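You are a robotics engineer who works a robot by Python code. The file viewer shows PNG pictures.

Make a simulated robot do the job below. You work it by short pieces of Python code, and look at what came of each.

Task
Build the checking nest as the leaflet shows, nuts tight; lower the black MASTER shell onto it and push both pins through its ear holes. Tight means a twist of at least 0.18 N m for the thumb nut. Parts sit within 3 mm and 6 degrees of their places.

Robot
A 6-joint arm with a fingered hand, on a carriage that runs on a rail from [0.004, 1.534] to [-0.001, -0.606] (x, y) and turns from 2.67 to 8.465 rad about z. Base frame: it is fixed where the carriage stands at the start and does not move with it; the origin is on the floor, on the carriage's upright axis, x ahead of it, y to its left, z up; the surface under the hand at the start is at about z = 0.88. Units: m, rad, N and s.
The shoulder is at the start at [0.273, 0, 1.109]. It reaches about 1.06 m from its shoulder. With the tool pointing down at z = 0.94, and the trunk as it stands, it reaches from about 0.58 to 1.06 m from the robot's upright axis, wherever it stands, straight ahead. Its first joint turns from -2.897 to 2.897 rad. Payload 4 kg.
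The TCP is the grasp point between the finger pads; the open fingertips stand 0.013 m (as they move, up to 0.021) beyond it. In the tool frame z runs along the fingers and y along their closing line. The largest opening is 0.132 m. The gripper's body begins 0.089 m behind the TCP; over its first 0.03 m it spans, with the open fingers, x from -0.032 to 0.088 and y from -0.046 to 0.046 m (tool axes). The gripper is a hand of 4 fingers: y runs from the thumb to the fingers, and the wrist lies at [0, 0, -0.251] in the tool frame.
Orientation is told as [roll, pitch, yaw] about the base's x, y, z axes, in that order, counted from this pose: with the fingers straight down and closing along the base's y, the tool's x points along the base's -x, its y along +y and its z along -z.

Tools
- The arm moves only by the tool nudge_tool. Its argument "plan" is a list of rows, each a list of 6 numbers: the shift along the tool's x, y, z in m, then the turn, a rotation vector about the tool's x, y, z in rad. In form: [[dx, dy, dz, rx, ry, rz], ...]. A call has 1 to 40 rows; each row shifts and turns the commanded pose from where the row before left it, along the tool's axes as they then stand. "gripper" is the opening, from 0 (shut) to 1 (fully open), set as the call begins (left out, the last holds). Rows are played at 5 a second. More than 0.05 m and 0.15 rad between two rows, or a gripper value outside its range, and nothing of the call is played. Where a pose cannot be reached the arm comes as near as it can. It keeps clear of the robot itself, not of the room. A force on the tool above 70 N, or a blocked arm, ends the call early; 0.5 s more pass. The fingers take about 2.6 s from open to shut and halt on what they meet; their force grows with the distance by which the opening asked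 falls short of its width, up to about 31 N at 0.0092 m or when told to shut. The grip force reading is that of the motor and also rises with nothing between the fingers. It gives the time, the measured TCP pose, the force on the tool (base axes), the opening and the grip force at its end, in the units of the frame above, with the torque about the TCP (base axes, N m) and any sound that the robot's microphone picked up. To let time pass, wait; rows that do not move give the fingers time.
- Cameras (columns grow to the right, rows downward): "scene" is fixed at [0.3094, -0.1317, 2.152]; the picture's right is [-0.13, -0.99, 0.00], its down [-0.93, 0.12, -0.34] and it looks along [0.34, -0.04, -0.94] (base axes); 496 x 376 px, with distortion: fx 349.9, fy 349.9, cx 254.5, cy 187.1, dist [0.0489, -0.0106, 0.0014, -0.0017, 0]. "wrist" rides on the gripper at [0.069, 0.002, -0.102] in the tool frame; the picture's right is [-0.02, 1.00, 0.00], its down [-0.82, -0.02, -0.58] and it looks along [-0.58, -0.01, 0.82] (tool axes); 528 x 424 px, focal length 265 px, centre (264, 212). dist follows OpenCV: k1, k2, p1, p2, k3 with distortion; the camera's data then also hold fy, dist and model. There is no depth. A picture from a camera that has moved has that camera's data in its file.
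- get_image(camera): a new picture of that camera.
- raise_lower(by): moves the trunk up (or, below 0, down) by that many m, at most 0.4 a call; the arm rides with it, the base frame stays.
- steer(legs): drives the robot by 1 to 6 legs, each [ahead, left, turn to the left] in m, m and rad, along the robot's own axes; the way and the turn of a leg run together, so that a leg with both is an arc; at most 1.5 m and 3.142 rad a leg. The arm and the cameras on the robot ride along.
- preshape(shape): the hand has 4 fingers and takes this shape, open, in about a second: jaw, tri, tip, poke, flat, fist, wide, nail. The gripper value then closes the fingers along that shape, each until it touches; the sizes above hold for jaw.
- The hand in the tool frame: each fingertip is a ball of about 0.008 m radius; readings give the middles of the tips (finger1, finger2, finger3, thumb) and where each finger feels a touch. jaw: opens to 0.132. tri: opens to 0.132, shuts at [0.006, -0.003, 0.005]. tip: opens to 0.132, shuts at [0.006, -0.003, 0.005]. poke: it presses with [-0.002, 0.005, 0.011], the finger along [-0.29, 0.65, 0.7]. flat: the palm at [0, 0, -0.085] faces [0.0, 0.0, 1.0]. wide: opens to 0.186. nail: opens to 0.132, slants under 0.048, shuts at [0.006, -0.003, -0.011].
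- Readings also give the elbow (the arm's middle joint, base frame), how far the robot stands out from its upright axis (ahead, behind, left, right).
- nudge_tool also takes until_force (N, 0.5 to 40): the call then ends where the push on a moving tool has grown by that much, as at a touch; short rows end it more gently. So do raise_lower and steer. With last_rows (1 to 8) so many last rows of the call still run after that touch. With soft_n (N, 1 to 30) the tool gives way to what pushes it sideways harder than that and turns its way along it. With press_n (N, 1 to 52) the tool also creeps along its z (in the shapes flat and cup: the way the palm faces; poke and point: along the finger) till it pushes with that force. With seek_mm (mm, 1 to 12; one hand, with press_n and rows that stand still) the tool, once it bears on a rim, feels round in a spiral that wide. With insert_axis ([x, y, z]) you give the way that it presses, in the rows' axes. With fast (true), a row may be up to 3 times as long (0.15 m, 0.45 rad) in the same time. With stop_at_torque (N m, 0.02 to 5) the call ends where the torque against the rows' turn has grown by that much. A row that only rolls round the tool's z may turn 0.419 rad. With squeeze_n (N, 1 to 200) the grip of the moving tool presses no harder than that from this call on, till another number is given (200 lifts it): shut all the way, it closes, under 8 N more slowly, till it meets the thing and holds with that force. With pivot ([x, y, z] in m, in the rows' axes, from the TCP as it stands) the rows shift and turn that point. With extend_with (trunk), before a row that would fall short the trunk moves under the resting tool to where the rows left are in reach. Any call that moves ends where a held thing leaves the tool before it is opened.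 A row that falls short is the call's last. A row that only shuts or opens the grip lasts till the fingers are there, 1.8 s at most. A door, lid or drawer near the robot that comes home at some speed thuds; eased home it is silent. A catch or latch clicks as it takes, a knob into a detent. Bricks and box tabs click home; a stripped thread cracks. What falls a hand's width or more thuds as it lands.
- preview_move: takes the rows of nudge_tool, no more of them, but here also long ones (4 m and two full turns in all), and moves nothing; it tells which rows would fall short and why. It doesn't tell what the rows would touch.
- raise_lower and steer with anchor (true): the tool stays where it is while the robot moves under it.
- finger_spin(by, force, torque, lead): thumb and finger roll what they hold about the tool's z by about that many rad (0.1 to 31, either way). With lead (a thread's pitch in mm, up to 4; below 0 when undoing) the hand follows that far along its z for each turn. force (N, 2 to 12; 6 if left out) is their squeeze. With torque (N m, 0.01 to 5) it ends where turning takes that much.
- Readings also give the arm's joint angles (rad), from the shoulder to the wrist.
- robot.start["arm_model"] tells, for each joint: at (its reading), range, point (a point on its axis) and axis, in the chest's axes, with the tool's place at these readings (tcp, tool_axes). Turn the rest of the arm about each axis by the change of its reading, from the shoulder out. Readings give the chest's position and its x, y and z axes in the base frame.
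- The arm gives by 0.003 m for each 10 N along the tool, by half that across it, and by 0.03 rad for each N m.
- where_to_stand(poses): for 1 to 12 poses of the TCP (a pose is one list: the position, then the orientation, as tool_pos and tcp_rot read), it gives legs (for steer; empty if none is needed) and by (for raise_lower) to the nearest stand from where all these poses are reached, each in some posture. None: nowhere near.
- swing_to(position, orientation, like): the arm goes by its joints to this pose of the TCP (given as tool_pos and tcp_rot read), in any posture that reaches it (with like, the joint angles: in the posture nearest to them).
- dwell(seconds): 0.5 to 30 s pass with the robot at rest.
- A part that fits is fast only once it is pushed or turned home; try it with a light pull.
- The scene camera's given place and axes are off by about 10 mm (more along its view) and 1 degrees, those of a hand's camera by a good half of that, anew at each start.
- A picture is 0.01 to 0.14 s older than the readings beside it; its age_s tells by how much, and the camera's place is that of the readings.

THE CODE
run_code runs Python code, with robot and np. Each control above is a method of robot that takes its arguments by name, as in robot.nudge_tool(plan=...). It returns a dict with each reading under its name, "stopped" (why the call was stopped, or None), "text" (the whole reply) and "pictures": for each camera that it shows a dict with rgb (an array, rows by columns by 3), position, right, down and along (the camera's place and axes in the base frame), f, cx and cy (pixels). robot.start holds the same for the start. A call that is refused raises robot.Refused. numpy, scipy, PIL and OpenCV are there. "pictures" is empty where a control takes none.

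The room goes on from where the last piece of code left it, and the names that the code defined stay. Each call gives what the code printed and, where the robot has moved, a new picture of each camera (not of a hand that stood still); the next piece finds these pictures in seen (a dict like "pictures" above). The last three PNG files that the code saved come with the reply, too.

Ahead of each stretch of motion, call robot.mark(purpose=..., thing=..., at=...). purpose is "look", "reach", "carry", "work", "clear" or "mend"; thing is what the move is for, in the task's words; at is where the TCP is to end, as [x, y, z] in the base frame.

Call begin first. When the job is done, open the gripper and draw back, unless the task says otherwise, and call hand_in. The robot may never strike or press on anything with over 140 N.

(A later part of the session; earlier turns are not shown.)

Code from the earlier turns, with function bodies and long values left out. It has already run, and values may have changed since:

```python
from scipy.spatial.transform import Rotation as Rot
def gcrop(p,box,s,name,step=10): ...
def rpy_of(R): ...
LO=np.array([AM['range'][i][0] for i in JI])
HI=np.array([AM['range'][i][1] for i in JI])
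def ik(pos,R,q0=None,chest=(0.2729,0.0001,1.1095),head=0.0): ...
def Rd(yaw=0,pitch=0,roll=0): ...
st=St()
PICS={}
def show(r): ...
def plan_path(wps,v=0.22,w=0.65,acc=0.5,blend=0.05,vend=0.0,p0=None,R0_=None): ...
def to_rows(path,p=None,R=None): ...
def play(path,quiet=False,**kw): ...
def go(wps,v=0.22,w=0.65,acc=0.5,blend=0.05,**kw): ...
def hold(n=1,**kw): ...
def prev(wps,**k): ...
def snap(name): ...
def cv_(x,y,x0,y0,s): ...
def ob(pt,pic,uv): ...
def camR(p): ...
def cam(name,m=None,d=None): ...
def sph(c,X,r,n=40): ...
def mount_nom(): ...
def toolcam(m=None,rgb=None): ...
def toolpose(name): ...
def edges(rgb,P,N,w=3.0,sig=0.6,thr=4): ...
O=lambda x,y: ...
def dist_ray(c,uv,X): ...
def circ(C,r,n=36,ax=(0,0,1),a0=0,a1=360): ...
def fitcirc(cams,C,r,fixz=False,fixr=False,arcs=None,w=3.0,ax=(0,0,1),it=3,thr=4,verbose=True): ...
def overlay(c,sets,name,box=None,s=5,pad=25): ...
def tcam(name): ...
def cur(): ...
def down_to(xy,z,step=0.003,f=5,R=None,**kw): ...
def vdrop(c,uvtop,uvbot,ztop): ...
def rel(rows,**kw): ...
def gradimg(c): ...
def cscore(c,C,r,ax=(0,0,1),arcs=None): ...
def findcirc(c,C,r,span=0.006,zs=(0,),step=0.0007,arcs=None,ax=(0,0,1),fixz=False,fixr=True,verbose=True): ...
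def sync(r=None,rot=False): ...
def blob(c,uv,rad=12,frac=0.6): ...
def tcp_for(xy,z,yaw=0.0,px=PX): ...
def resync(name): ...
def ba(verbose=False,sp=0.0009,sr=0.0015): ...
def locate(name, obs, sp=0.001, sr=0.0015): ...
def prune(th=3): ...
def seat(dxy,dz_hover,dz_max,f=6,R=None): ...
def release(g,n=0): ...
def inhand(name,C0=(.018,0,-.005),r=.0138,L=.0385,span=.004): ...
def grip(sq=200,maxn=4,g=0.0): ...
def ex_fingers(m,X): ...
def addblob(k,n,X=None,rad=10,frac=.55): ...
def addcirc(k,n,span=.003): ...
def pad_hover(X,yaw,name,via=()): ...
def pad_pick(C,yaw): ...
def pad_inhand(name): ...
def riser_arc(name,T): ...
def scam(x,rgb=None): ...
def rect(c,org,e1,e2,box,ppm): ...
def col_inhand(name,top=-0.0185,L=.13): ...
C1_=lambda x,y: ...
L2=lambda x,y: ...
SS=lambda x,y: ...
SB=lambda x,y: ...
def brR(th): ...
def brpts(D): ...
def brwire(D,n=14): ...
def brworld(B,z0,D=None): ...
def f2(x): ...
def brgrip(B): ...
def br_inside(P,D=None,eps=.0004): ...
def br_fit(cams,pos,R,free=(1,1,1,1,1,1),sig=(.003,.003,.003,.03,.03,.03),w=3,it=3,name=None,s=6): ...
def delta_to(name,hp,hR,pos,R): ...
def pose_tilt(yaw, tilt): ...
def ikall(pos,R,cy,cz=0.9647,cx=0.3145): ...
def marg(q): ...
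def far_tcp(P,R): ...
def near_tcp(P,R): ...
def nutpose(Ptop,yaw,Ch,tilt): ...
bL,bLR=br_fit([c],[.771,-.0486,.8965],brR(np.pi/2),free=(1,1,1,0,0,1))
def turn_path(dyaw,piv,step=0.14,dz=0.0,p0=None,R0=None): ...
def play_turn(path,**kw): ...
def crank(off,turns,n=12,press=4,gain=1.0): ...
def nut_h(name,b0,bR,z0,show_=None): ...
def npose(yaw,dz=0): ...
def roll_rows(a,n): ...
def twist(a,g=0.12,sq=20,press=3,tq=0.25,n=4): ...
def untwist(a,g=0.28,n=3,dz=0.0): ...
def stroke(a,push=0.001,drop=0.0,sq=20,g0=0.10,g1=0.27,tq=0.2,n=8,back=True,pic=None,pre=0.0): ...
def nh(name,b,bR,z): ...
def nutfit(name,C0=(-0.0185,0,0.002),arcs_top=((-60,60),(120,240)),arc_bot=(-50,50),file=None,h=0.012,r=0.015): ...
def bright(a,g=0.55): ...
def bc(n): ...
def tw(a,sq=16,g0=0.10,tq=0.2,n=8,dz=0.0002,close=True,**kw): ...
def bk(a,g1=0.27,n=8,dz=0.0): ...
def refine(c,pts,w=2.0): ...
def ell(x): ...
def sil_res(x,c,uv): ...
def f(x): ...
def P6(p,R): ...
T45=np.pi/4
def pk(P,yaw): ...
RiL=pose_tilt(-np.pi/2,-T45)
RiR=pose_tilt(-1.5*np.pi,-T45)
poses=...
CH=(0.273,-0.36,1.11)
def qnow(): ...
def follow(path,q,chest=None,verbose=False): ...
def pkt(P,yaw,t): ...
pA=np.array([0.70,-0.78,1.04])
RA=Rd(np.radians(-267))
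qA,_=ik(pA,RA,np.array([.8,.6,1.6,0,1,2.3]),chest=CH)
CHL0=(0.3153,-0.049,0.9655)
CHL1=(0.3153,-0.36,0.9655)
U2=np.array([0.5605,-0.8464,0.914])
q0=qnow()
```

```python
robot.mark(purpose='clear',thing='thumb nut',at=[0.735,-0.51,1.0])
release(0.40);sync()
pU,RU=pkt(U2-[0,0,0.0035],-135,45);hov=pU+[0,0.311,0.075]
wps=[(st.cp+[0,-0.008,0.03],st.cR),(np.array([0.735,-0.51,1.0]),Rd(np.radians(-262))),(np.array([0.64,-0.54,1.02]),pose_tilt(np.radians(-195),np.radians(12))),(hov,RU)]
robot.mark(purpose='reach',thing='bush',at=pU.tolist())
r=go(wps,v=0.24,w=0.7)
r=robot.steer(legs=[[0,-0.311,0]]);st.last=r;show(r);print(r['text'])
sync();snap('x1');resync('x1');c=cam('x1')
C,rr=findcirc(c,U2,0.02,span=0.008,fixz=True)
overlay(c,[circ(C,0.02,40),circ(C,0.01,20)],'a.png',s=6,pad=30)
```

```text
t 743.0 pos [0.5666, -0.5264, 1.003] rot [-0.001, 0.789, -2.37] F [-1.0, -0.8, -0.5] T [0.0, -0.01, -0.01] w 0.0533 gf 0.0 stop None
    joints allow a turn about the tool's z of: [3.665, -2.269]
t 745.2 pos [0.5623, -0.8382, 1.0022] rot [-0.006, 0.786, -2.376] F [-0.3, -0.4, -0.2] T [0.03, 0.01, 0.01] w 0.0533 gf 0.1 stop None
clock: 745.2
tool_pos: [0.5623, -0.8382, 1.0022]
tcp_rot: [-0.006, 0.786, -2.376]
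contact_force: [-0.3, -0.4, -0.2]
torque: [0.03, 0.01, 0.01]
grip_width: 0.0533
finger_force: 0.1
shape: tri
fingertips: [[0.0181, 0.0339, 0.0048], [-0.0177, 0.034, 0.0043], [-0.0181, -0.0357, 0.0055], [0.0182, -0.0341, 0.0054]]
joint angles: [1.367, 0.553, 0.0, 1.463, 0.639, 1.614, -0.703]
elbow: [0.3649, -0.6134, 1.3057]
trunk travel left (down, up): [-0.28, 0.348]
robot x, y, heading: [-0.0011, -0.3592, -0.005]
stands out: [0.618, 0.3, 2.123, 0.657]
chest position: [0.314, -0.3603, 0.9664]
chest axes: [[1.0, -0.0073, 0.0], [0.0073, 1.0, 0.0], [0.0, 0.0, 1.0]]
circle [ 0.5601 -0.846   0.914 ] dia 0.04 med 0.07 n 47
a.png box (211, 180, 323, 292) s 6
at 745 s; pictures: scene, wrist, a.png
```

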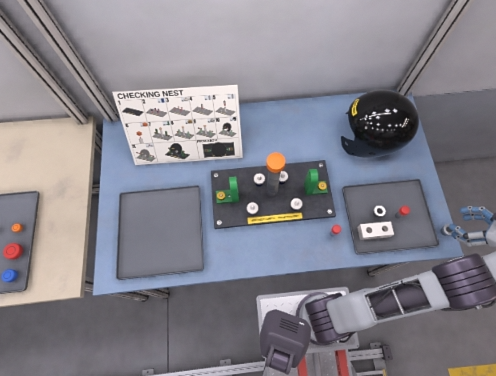

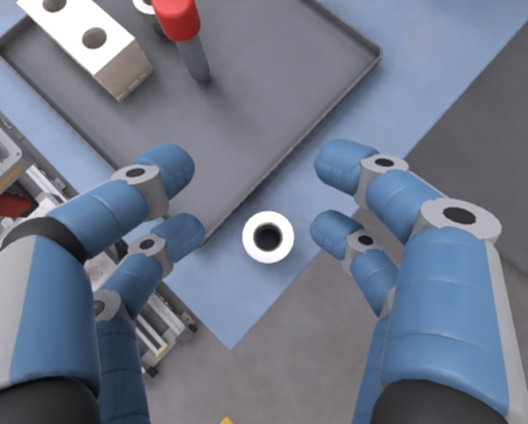

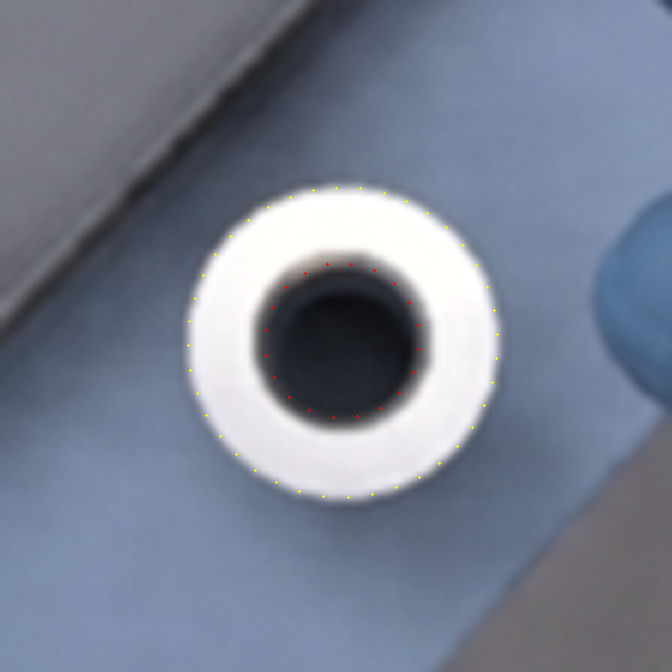

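```python
U2=C.copy()
c1=cam('w1')
Cw,rw=fitcirc([c1,c],U2,0.02,arcs=[[(-90,150)],None],w=2.5)
sets=[circ(Cw,0.02,50),circ(Cw-[0,0,0.008],0.02,50),circ(Cw-[0,0,0.010],0.02,50),circ(np.r_[Cw[:2],0.880],0.014,40)]
overlay(bc('w1'),sets,'a.png',box=(425,125,528,235),s=9)
U1=np.array([0.652,-0.6165,0.918])
C1,_=findcirc(c1,U1,0.02,span=0.005,fixz=True)
overlay(bc('w1'),[circ(C1,0.02,30),circ(C1-[0,0,0.010],0.02,30),circ(np.r_[C1[:2],0.883],0.014,30)],'b.png',s=12,pad=12)
```

```text
circle [ 0.5601 -0.846   0.915 ] dia 0.04 med 0.14 n 71
a.png box (425, 125, 528, 235) s 9
circle [ 0.6508 -0.6166  0.918 ] dia 0.04 med 0.26 n 42
b.png box (280, 326, 343, 398) s 12
at 745 s; pictures: a.png, b.png
```

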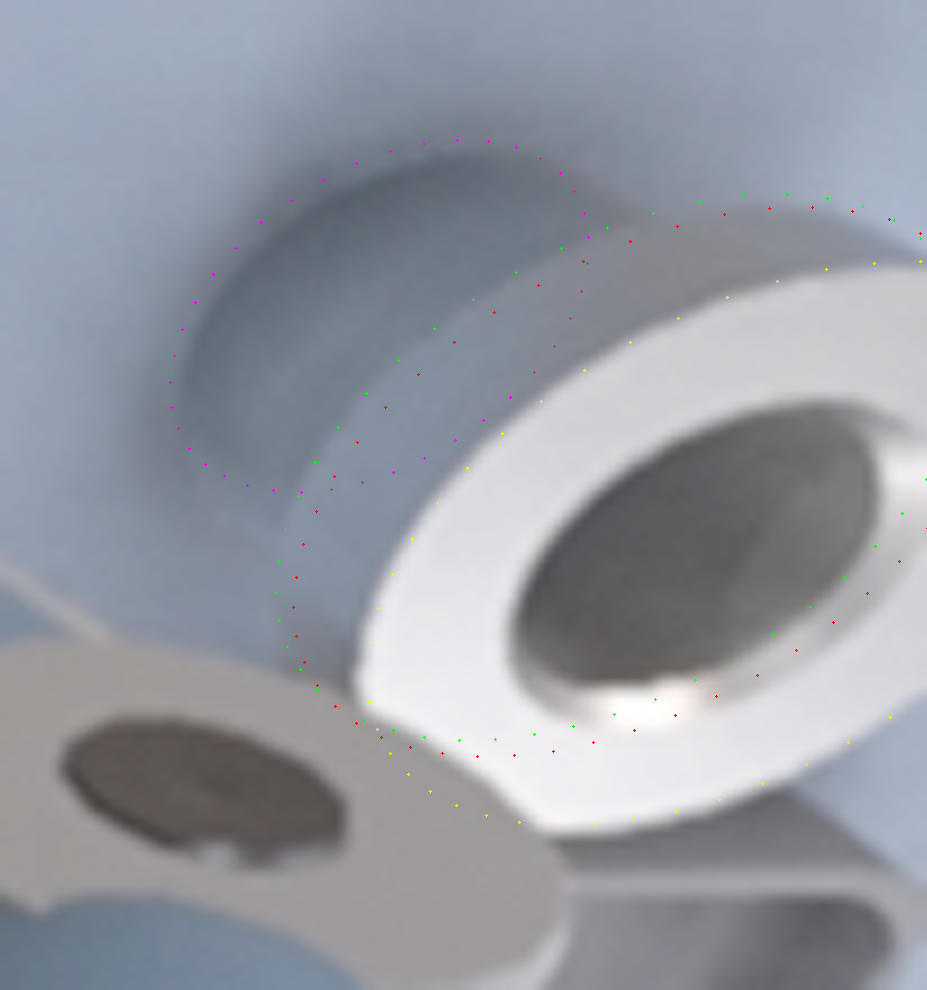

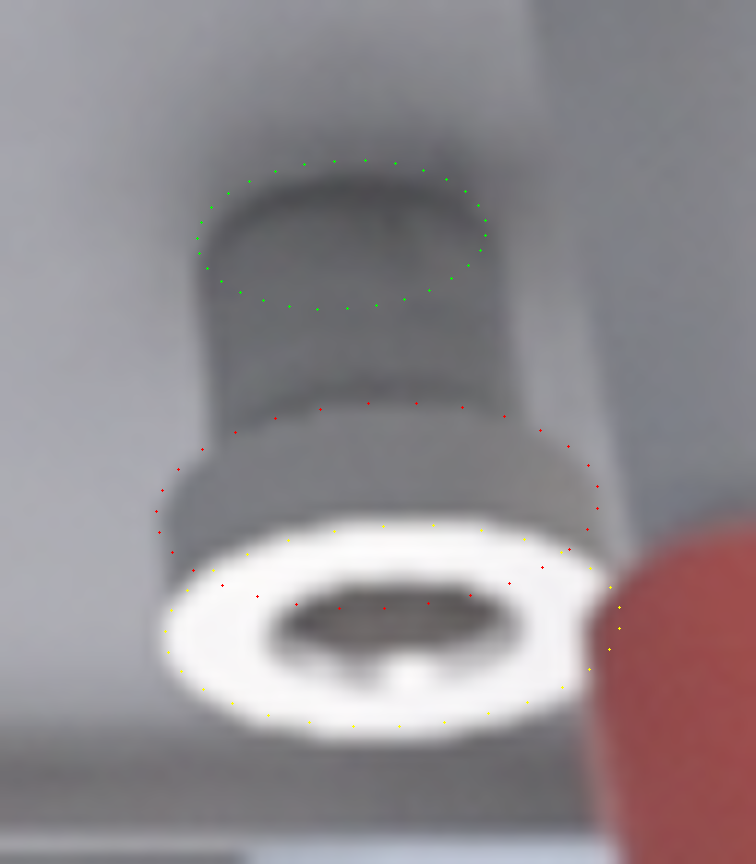

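```python
tp,tR=toolpose('x1');pU=far_tcp([0.5601,-0.846,0.9106],RU);tgt=st.cp+(pU-tp)
r=go([(tgt+[0,0,0.03],RU),(tgt,RU)],v=0.12,acc=0.3)
snap('x2');tc=tcam('x2');axp=RU.T@np.array([0,0,-1.]);print(axp)
Cb,_=fitcirc([tc],np.array([-0.018,0,0.005])-0.0036*axp,0.02,ax=axp,fixr=True,w=4)
d=Cb-np.array([-0.018,0,0.005]);print('flange top rel. far tips (base axes)',RU@d)
overlay(tc,[circ(Cb,0.02,40,axp)],'a.png',box=(190,160,340,300),s=6)
```

```text
t 746.8 pos [0.5671, -0.8401, 0.9269] rot [-0.002, 0.788, -2.36] F [-0.7, 0.4, -0.2] T [0.0, 0.02, 0.03] w 0.0533 gf 0.0 stop None
    joints allow a turn about the tool's z of: [3.665, -2.094]
[-0.7071  0.      0.7071]
circle [-0.0154  0.0001  0.0023] dia 0.04 med 0.07 n 47
flange top rel. far tips (base axes) [-0.     -0.0001  0.0037]
a.png box (190, 160, 340, 300) s 6
at 747 s; pictures: scene, wrist, a.png
```

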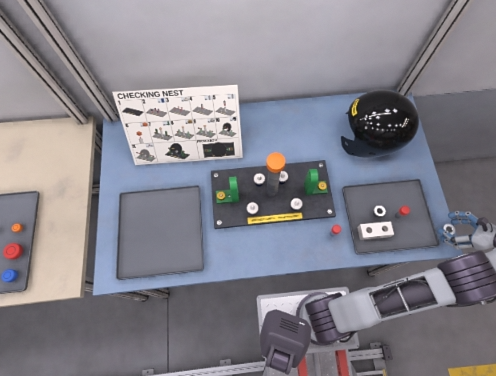

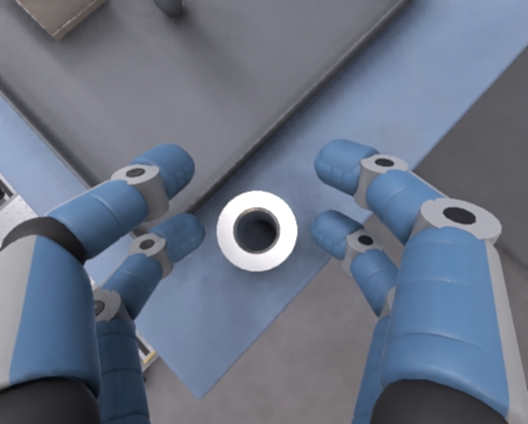

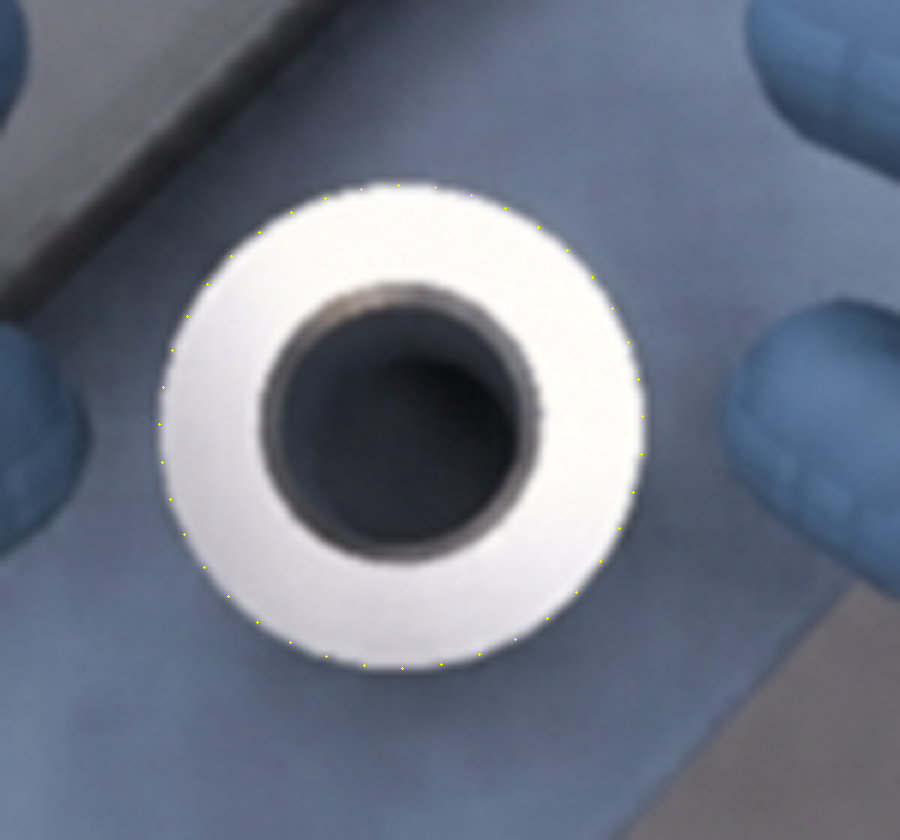

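```python
r=hold(1,gripper=0.16,squeeze_n=200);print(r['fingertips'])
snap('x3')
if r['finger_force']>10:
    robot.mark(purpose='carry',thing='bush',at=[0.771,-0.05,1.007])
    r=robot.raise_lower(by=0.145);st.last=r;print(r['text']);sync()
    snap('x4');resync('x4')
for n in('x3','x4'):
    if n in PICS:
        tc=tcam(n);Cb,_=fitcirc([tc],Cb,0.02,ax=axp,fixr=True,w=4)
overlay(tc,[circ(Cb,0.02,40,axp),circ(Cb+0.034*axp,0.01,30,axp)],'a.png',box=(190,160,340,300),s=6)
```

```text
t 751.9 pos [0.5672, -0.8402, 0.9267] rot [-0.002, 0.788, -2.36] F [-0.1, 0.6, -1.5] T [0.02, -0.01, 0.0] w 0.0269 gf 18.5 stop None
    mean force: [-0.04, 0.0, -1.09]
    touch: [-, [-0.0178, 0.0197, 0.0054], [-0.0192, -0.019, 0.0029], -]
    joints allow a turn about the tool's z of: [3.665, -2.094]
[[0.0178, 0.0033, -0.003], [-0.0181, 0.0247, 0.0044], [-0.0185, -0.024, 0.0042], [0.0193, -0.0083, -0.0002]]
clock: 754.2
tool_pos: [0.5667, -0.8404, 1.0707]
tcp_rot: [-0.004, 0.789, -2.359]
contact_force: [0.3, -0.9, -0.8]
torque: [0.01, -0.01, 0.01]
grip_width: 0.0269
finger_force: 19.3
shape: tri
fingertips: [[0.0178, 0.0033, -0.003], [-0.0181, 0.0247, 0.0044], [-0.0185, -0.024, 0.0042], [0.0193, -0.0083, -0.0002]]
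touch: [-, [-0.0184, 0.0201, 0.0045], [-0.0193, -0.0191, 0.003], -]
joint angles: [1.292, 0.66, 0.0, 1.485, 0.668, 1.48, -0.744]
elbow: [0.3504, -0.6432, 1.4183]
trunk travel left (down, up): [-0.425, 0.203]
robot x, y, heading: [-0.0024, -0.359, -0.004]
stands out: [0.607, 0.3, 2.123, 0.662]
chest position: [0.2708, -0.3601, 1.1079]
chest axes: [[1.0, -0.0074, 0.0], [0.0074, 1.0, 0.0], [0.0, 0.0, 1.0]]
circle [-0.0162  0.0006  0.0021] dia 0.04 med 0.14 n 38
circle [-0.0168  0.0006  0.0028] dia 0.04 med 0.11 n 38
a.png box (190, 160, 340, 300) s 6
at 754 s; pictures: scene, wrist, a.png
```

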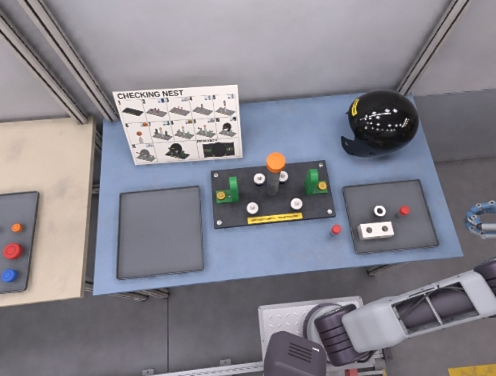

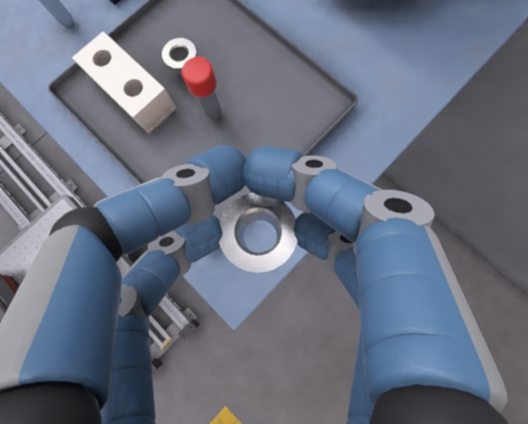

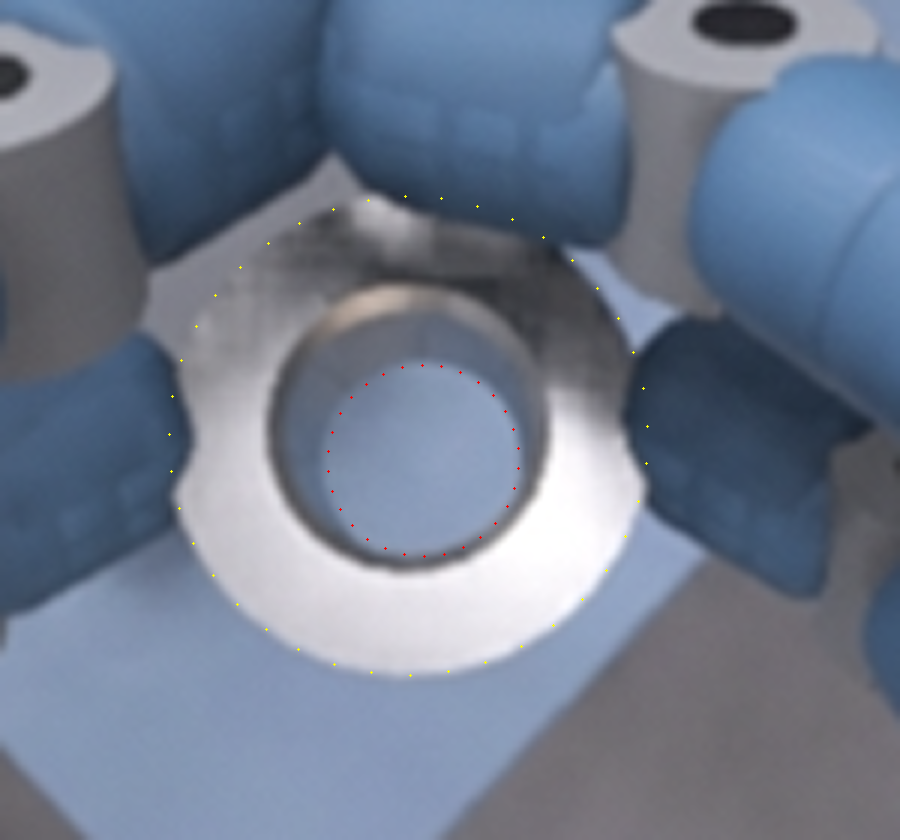

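```python
BL=np.array([0.7705,-0.0885,1.0235]);BRt=np.array([0.769,-0.388,1.0235])
def hold_pose(Ptop,R,Cb): return (np.array(Ptop)-R@Cb,R)
pi_,Ri=hold_pose(BL+[0,0.034+0.012,0],RiL,Cb)
wps=[(np.array([0.63,-0.5,1.08]),pose_tilt(np.radians(-112),np.radians(18))),(np.array([0.64,-0.10,1.07]),pose_tilt(np.radians(-95),np.radians(-25))),(pi_+[-0.02,0.025,0.008],Ri),(pi_,Ri)]
path=plan_path(wps,v=0.24,w=0.7);print(follow(path,qnow())[1],len(path))
r=play(path,gripper=0.10)
snap('x5');resync('x5');c=cam('x5');tc=tcam('x5')
Cb,_=fitcirc([tc],Cb,0.02,ax=axp,fixr=True,w=4)
overlay(tc,[circ(Cb,0.02,40,axp),circ(Cb+0.034*axp,0.01,30,axp)],'a.png',box=(190,160,340,300),s=6)
p,Rr=br_fit([c],bL,bLR,free=(1,1,1,0,0,1),w=5,name='b.png',s=4)
```

```text
{'err': np.float64(0.0), 'marg': [1.57, 1.14, 0.29, 2.2, 0.31, 2.0], 'step': np.float64(0.24), 'j5min': np.float64(0.85)} 22
t 759.0 pos [0.7668, -0.0279, 1.0095] rot [0.003, -0.79, -1.567] F [-0.3, 0.1, -1.3] T [0.02, -0.04, 0.05] w 0.0264 gf 31.6 stop None
    touch: [-, [-0.0179, 0.0204, 0.005], [-0.0184, -0.0193, 0.0029], -]
    joints allow a turn about the tool's z of: [2.094, -3.84]
circle [-0.0161  0.0011  0.0019] dia 0.04 med 0.12 n 29
a.png box (190, 160, 340, 300) s 6
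bracket [ 0.7703 -0.0484  0.8965] [-0.     0.     1.571] n 152 med 0.25
b.png box (195, 0, 326, 298) s 4
at 759 s; pictures: scene, wrist, a.png, b.png
```

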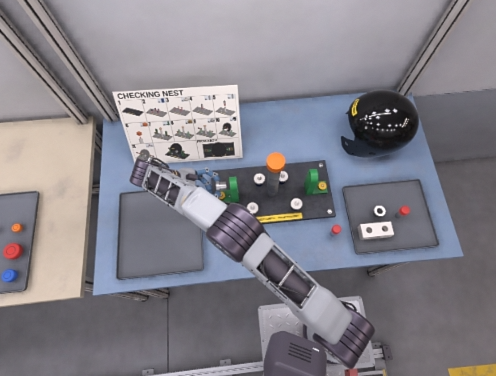

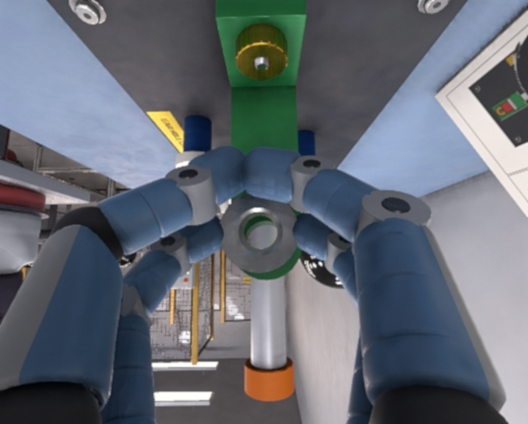

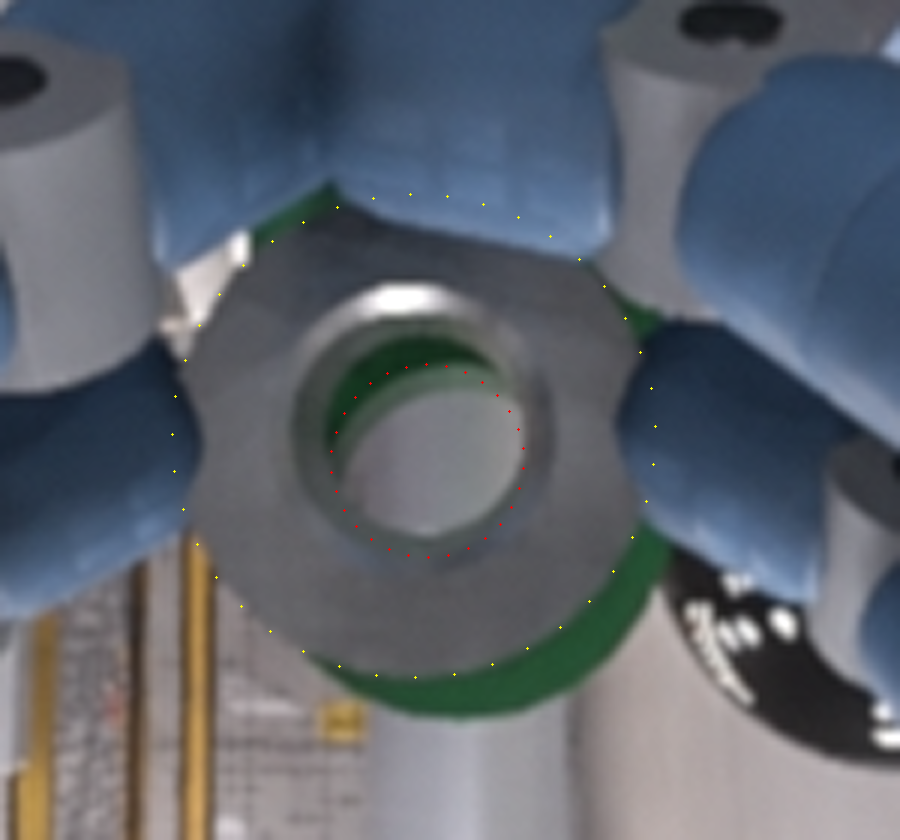

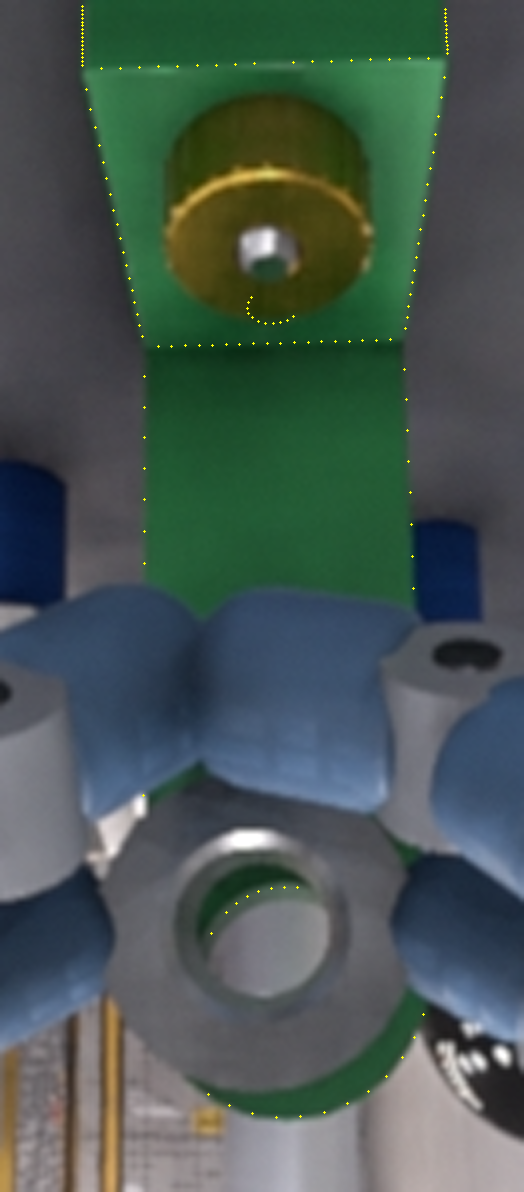

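```python
def bushfit(name,Cb,ax,file=None,arcs=None):
    tc=tcam(name)
    Ct,_=fitcirc([tc],Cb,0.02,ax=ax,fixr=True,w=3,verbose=False)
    Cf,rf=findcirc(tc,Ct+0.034*ax,0.0102,span=0.004,step=0.0004,ax=ax,fixz=True,fixr=False,arcs=arcs)
    a=(Cf-Ct)/np.linalg.norm(Cf-Ct);print('top',Ct,'axis',a,'off nominal deg',np.degrees(np.arccos(a@ax)).round(1))
    if file: overlay(tc,[circ(Ct,0.02,40,a),circ(Cf,rf,30,a)],file,s=8,pad=12)
    return Ct,a
Cb,axb=bushfit('x5',Cb,axp,'a.png')
tp,tR=toolpose('x5');bore=p+Rr@np.array([-0.040,0,0.127]);print('bore',bore,'bush top',tp+tR@Cb,'tip',tp+tR@(Cb+0.034*axb),'axis',tR@axb)
```

```text
circle [-0.0382  0.0007  0.0279] dia 0.0207 med 0.07 n 44
top [-0.0161  0.0011  0.0019] axis [-0.6474 -0.0092  0.7621] off nominal deg 4.7
a.png box (206, 179, 310, 284) s 8
bore [ 0.7703 -0.0884  1.0235] bush top [ 0.767  -0.0413  1.0204] tip [ 0.7669 -0.0752  1.0177] axis [-0.0034 -0.997  -0.0779]
at 759 s; pictures: a.png
```

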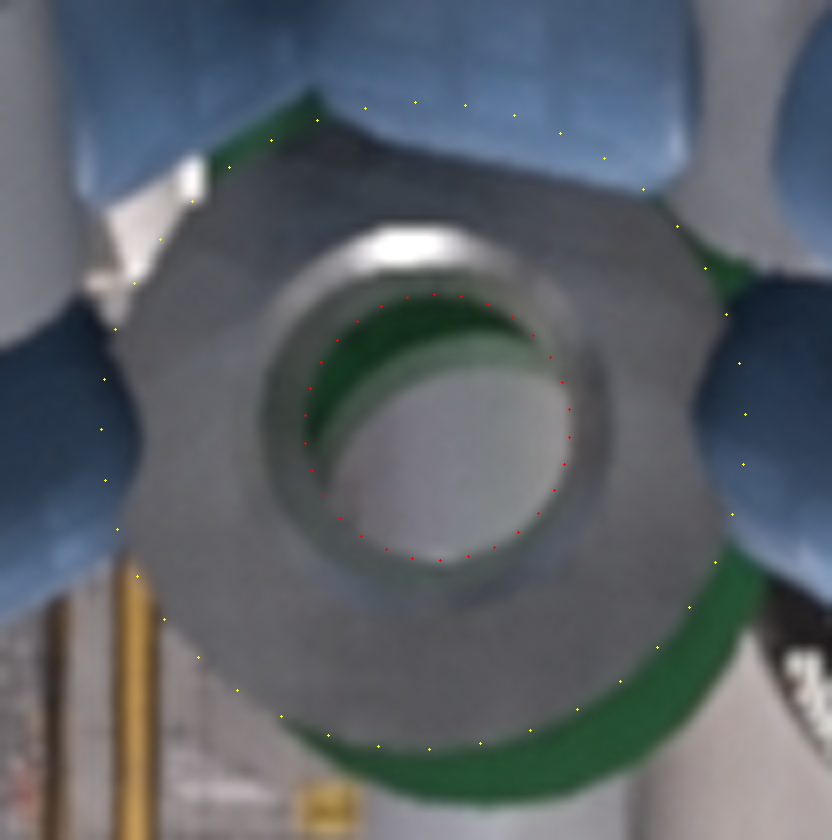

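```python
def align_delta(name,Ctop,ax,L,target_tip,target_ax):
    tp,tR=toolpose(name);a=tR@ax;v=np.cross(a,target_ax);ang=np.arcsin(np.linalg.norm(v))
    dR=Rot.from_rotvec(v/(np.linalg.norm(v)+1e-12)*ang).as_matrix();Rn_=dR@tR
    pn=np.array(target_tip)-Rn_@(Ctop+L*ax)
    return st.cp+(pn-tp),dR@st.cR
tax=Rr@np.array([-1.,0,0])
pt,Rt=align_delta('x5',Cb,axb,0.034,bore-0.003*tax,tax);print(pt,rpy_of(Rt))
r=go([(pt,Rt)],v=0.06,w=0.3,acc=0.2)
snap('x6');c=cam('x6')
Cb,axb=bushfit('x6',Cb,axb,'a.png')
p,Rr=br_fit([c],p,Rr,free=(1,1,1,0,0,1),w=4,name='b.png',s=4)
tp,tR=toolpose('x6');bore=p+Rr@np.array([-0.040,0,0.127]);print('bore',bore,'bush top',tp+tR@Cb,'tip',tp+tR@(Cb+0.034*axb),'axis',tR@axb)
```

```text
[ 0.7696 -0.0392  1.0121] [ 0.004  -0.8671 -1.5644]
t 762.2 pos [0.7704, -0.0395, 1.013] rot [-0.001, -0.867, -1.563] F [0.2, 0.4, -1.5] T [0.03, -0.02, -0.02] w 0.0264 gf 31.1 stop None
    touch: [-, [-0.018, 0.0203, 0.0052], [-0.0189, -0.0192, 0.0034], -]
    joints allow a turn about the tool's z of: [2.094, -3.84]
circle [-0.0384  0.0007  0.0283] dia 0.0209 med 0.07 n 46
top [-0.0164  0.0011  0.0023] axis [-0.645  -0.0104  0.7641] off nominal deg 0.2
a.png box (206, 179, 310, 283) s 8
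bracket [ 0.7694 -0.0487  0.8972] [0.    0.    1.575] n 78 med 0.14
b.png box (184, 0, 317, 165) s 4
bore [ 0.7695 -0.0887  1.0242] bush top [ 0.7714 -0.052   1.0251] tip [ 0.7713 -0.086   1.025 ] axis [-0.0029 -1.     -0.0023]
at 762 s; pictures: scene, wrist, a.png, b.png
```

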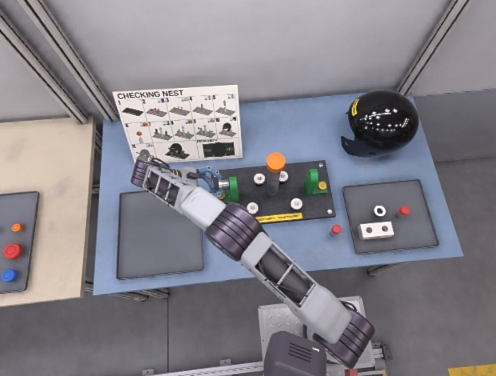

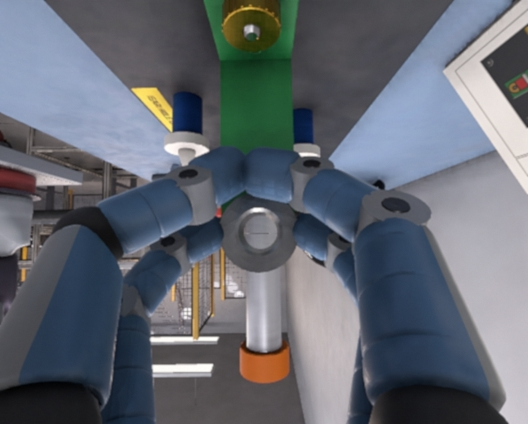

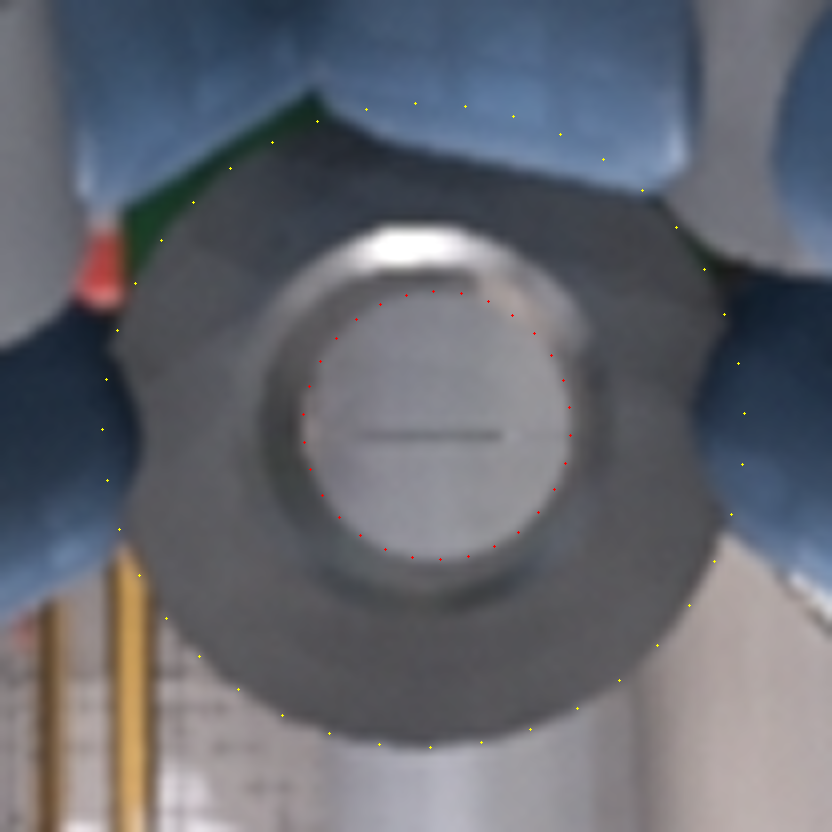

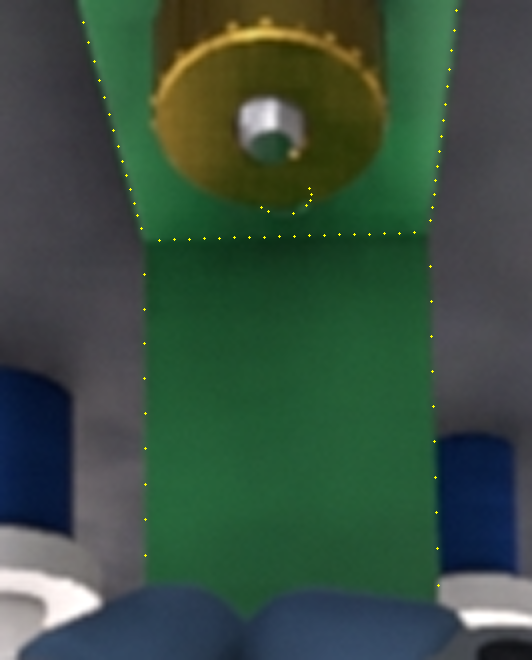

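```python
def slide(corr,axis,L,step=0.003,f=8,first=0.001,**kw):
    p0=st.cp+np.array(corr);path=[(p0+first*axis,st.cR)];n=int(np.ceil((L-first)/step))
    path+=[(p0+axis*(first+(L-first)*k/n),st.cR) for k in range(1,n+1)]
    return play(path,until_force=f,**kw)
robot.mark(purpose='work',thing='bush',at=(st.cp+0.027*tax).tolist())
y0=st.last['tool_pos'][1]
r=slide([-0.0015,0,-0.0006],tax,0.030,f=8)
print('went',y0-r['tool_pos'][1])
snap('x7');c=cam('x7')
Cb,axb=bushfit('x7',Cb,axb,'a.png')
p,Rr=br_fit([c],p,Rr,free=(1,1,1,0,0,1),w=4)
tp,tR=toolpose('x7');bore=p+Rr@np.array([-0.040,0,0.127]);print('bore',bore,'bush top',tp+tR@Cb,'axis',tR@axb)
s_=scam(st.sx,robot.get_image(camera='scene')['pictures']['scene']['rgb']);gcrop(s_,(195,160,255,210),14,'b.png')
```

```text
t 765.1 pos [0.7684, -0.063, 1.012] rot [0.001, -0.867, -1.561] F [0.9, 4.2, -1.4] T [0.01, 0.03, 0.09] w 0.0266 gf 31.3 stop stopped in row 11: the force on the tool changed by as much as was asked; the commanded pose now lies on the row's line, as far along as the tool got
    touch: [-, [-0.0189, 0.0195, 0.0064], [-0.0184, -0.0188, 0.0029], -]
    joints allow a turn about the tool's z of: [2.094, -3.84]
    stopped in row 11: the force on the tool changed by as much as was asked; the commanded pose now lies on the row's line, as far along as the tool got
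went 0.0235
circle [-0.0379  0.0008  0.027 ] dia 0.0208 med 0.1 n 46
top [-0.0158  0.0014  0.0012] axis [-0.6502 -0.0167  0.7596] off nominal deg 0.5
a.png box (206, 179, 311, 284) s 8
bracket [ 0.7705 -0.0478  0.8967] [0.     0.     1.5739] n 81 med 0.19
bore [ 0.7706 -0.0878  1.0237] bush top [ 0.7709 -0.0735  1.0237] axis [-0.0088 -1.      0.0031]
at 766 s; pictures: scene, wrist, a.png, b.png
```

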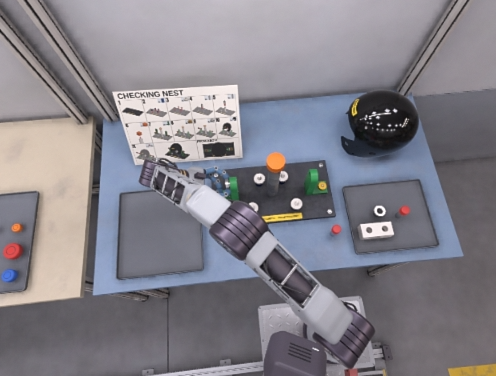

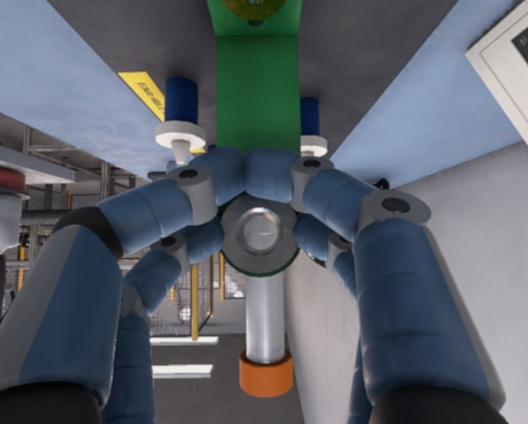

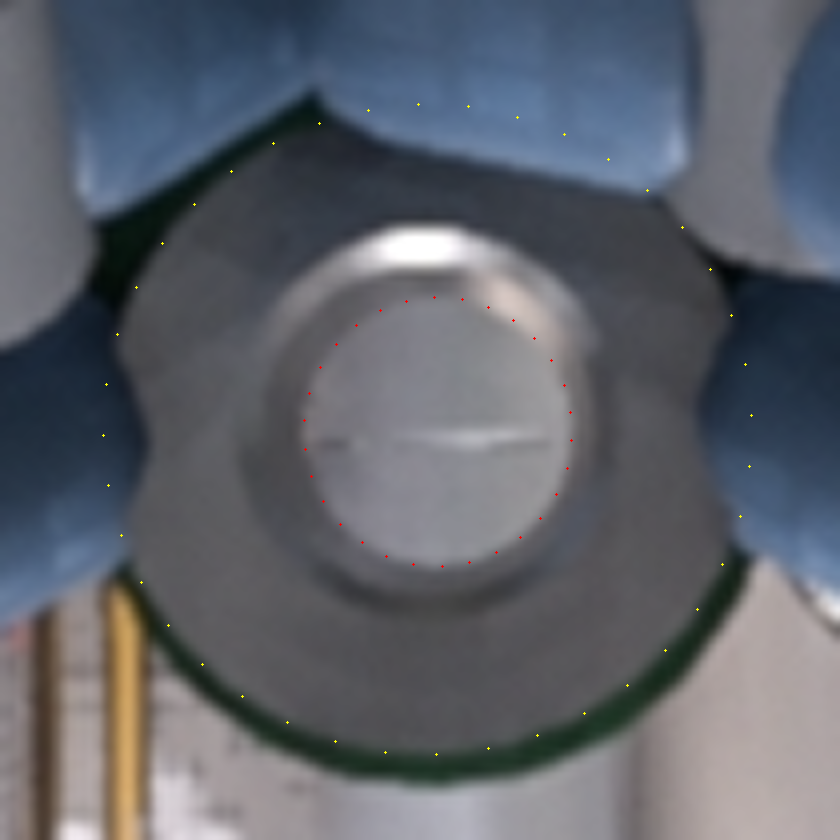

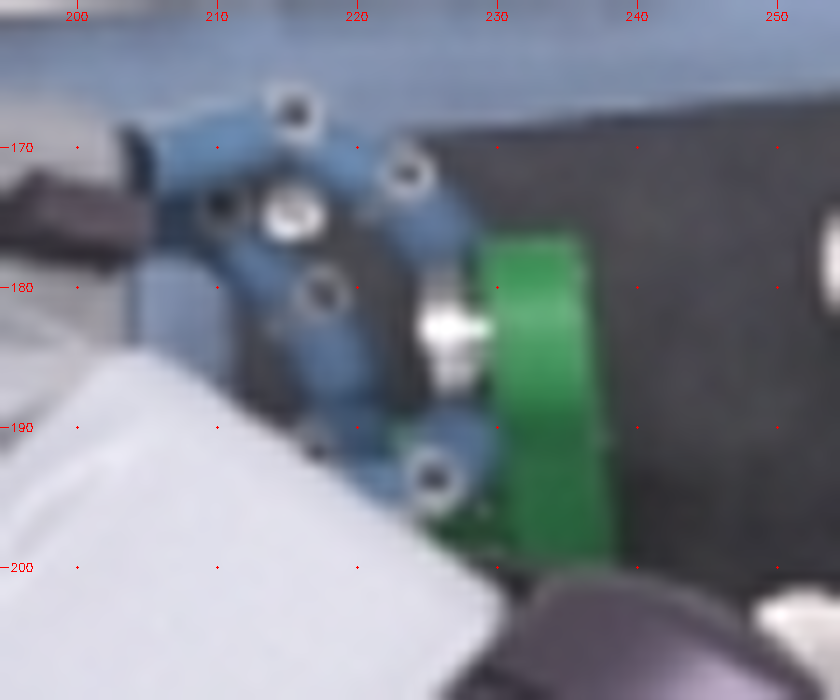

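```python
p0=st.cp.copy()
r=play([(p0,st.cR)]+[(p0-tax*d,st.cR) for d in(0.005,0.012,0.018)],gripper=0.34)
snap('x8')
hold(1,gripper=0.11,quiet=True)
y0=st.last['tool_pos'][1]
r=slide([0.0005,0,0],tax,0.022,step=0.002,f=20,first=0.003)
print('went',y0-r['tool_pos'][1],r['fingertips'])
snap('x9')
for n in('x8','x9'):
    c=cam(n);pp,RR=br_fit([c],p,Rr,free=(1,1,1,0,0,1),w=4);b_=pp+RR@np.array([-0.040,0,0.127])
    Cx,_=fitcirc([c],b_+[0,0.012,0],0.02,ax=(0,1,0),fixr=True,w=3);print(n,'flange face off bracket',Cx-b_)
overlay(cam('x8'),[circ(Cx,0.02,40,(0,1,0))],'a.png',box=(190,160,340,300),s=6)
overlay(cam('x9'),[circ(Cx,0.02,40,(0,1,0))],'c.png',box=(190,160,340,300),s=6)
s_=scam(st.sx,robot.get_image(camera='scene')['pictures']['scene']['rgb']);gcrop(s_,(195,160,255,210),14,'b.png')
```

```text
t 769.7 pos [0.7701, -0.0458, 1.0126] rot [-0.001, -0.867, -1.563] F [0.2, -0.3, -0.1] T [0.0, -0.01, 0.03] w 0.043 gf 0.0 stop None
    joints allow a turn about the tool's z of: [2.094, -3.84]
t 773.3 pos [0.7698, -0.0514, 1.0121] rot [0.005, -0.862, -1.566] F [0.1, 7.8, -0.6] T [-0.07, 0.01, -0.05] w 0.0142 gf 0.1 stop stopped in row 9: the force on the tool changed by as much as was asked; the commanded pose now lies on the row's line, as far along as the tool got
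    touch: [-, [-0.0229, 0.014, 0.0152], [-0.0229, -0.0135, 0.0143], -]
    joints allow a turn about the tool's z of: [2.094, -3.84]
    stopped in row 9: the force on the tool changed by as much as was asked; the commanded pose now lies on the row's line, as far along as the tool got
went 0.005200000000000003 [[0.0173, 0.015, 0.0053], [-0.0181, 0.0157, 0.0056], [-0.0185, -0.0155, 0.0044], [0.0176, -0.0149, 0.0055]]
bracket [ 0.77   -0.0498  0.897 ] [-0.      0.      1.5675] n 111 med 0.18
circle [ 0.7696 -0.0761  1.0231] dia 0.04 med 0.08 n 45
x8 flange face off bracket [-0.0003  0.0137 -0.0009]
bracket [ 0.7689 -0.048   0.8965] [0.     0.     1.5727] n 89 med 0.15
circle [ 0.7687 -0.0777  1.0229] dia 0.04 med 0.04 n 32
x9 flange face off bracket [-0.0002  0.0103 -0.0006]
a.png box (190, 160, 340, 300) s 6
c.png box (190, 160, 340, 300) s 6
at 773 s; pictures: scene, wrist, a.png, c.png, b.png
```

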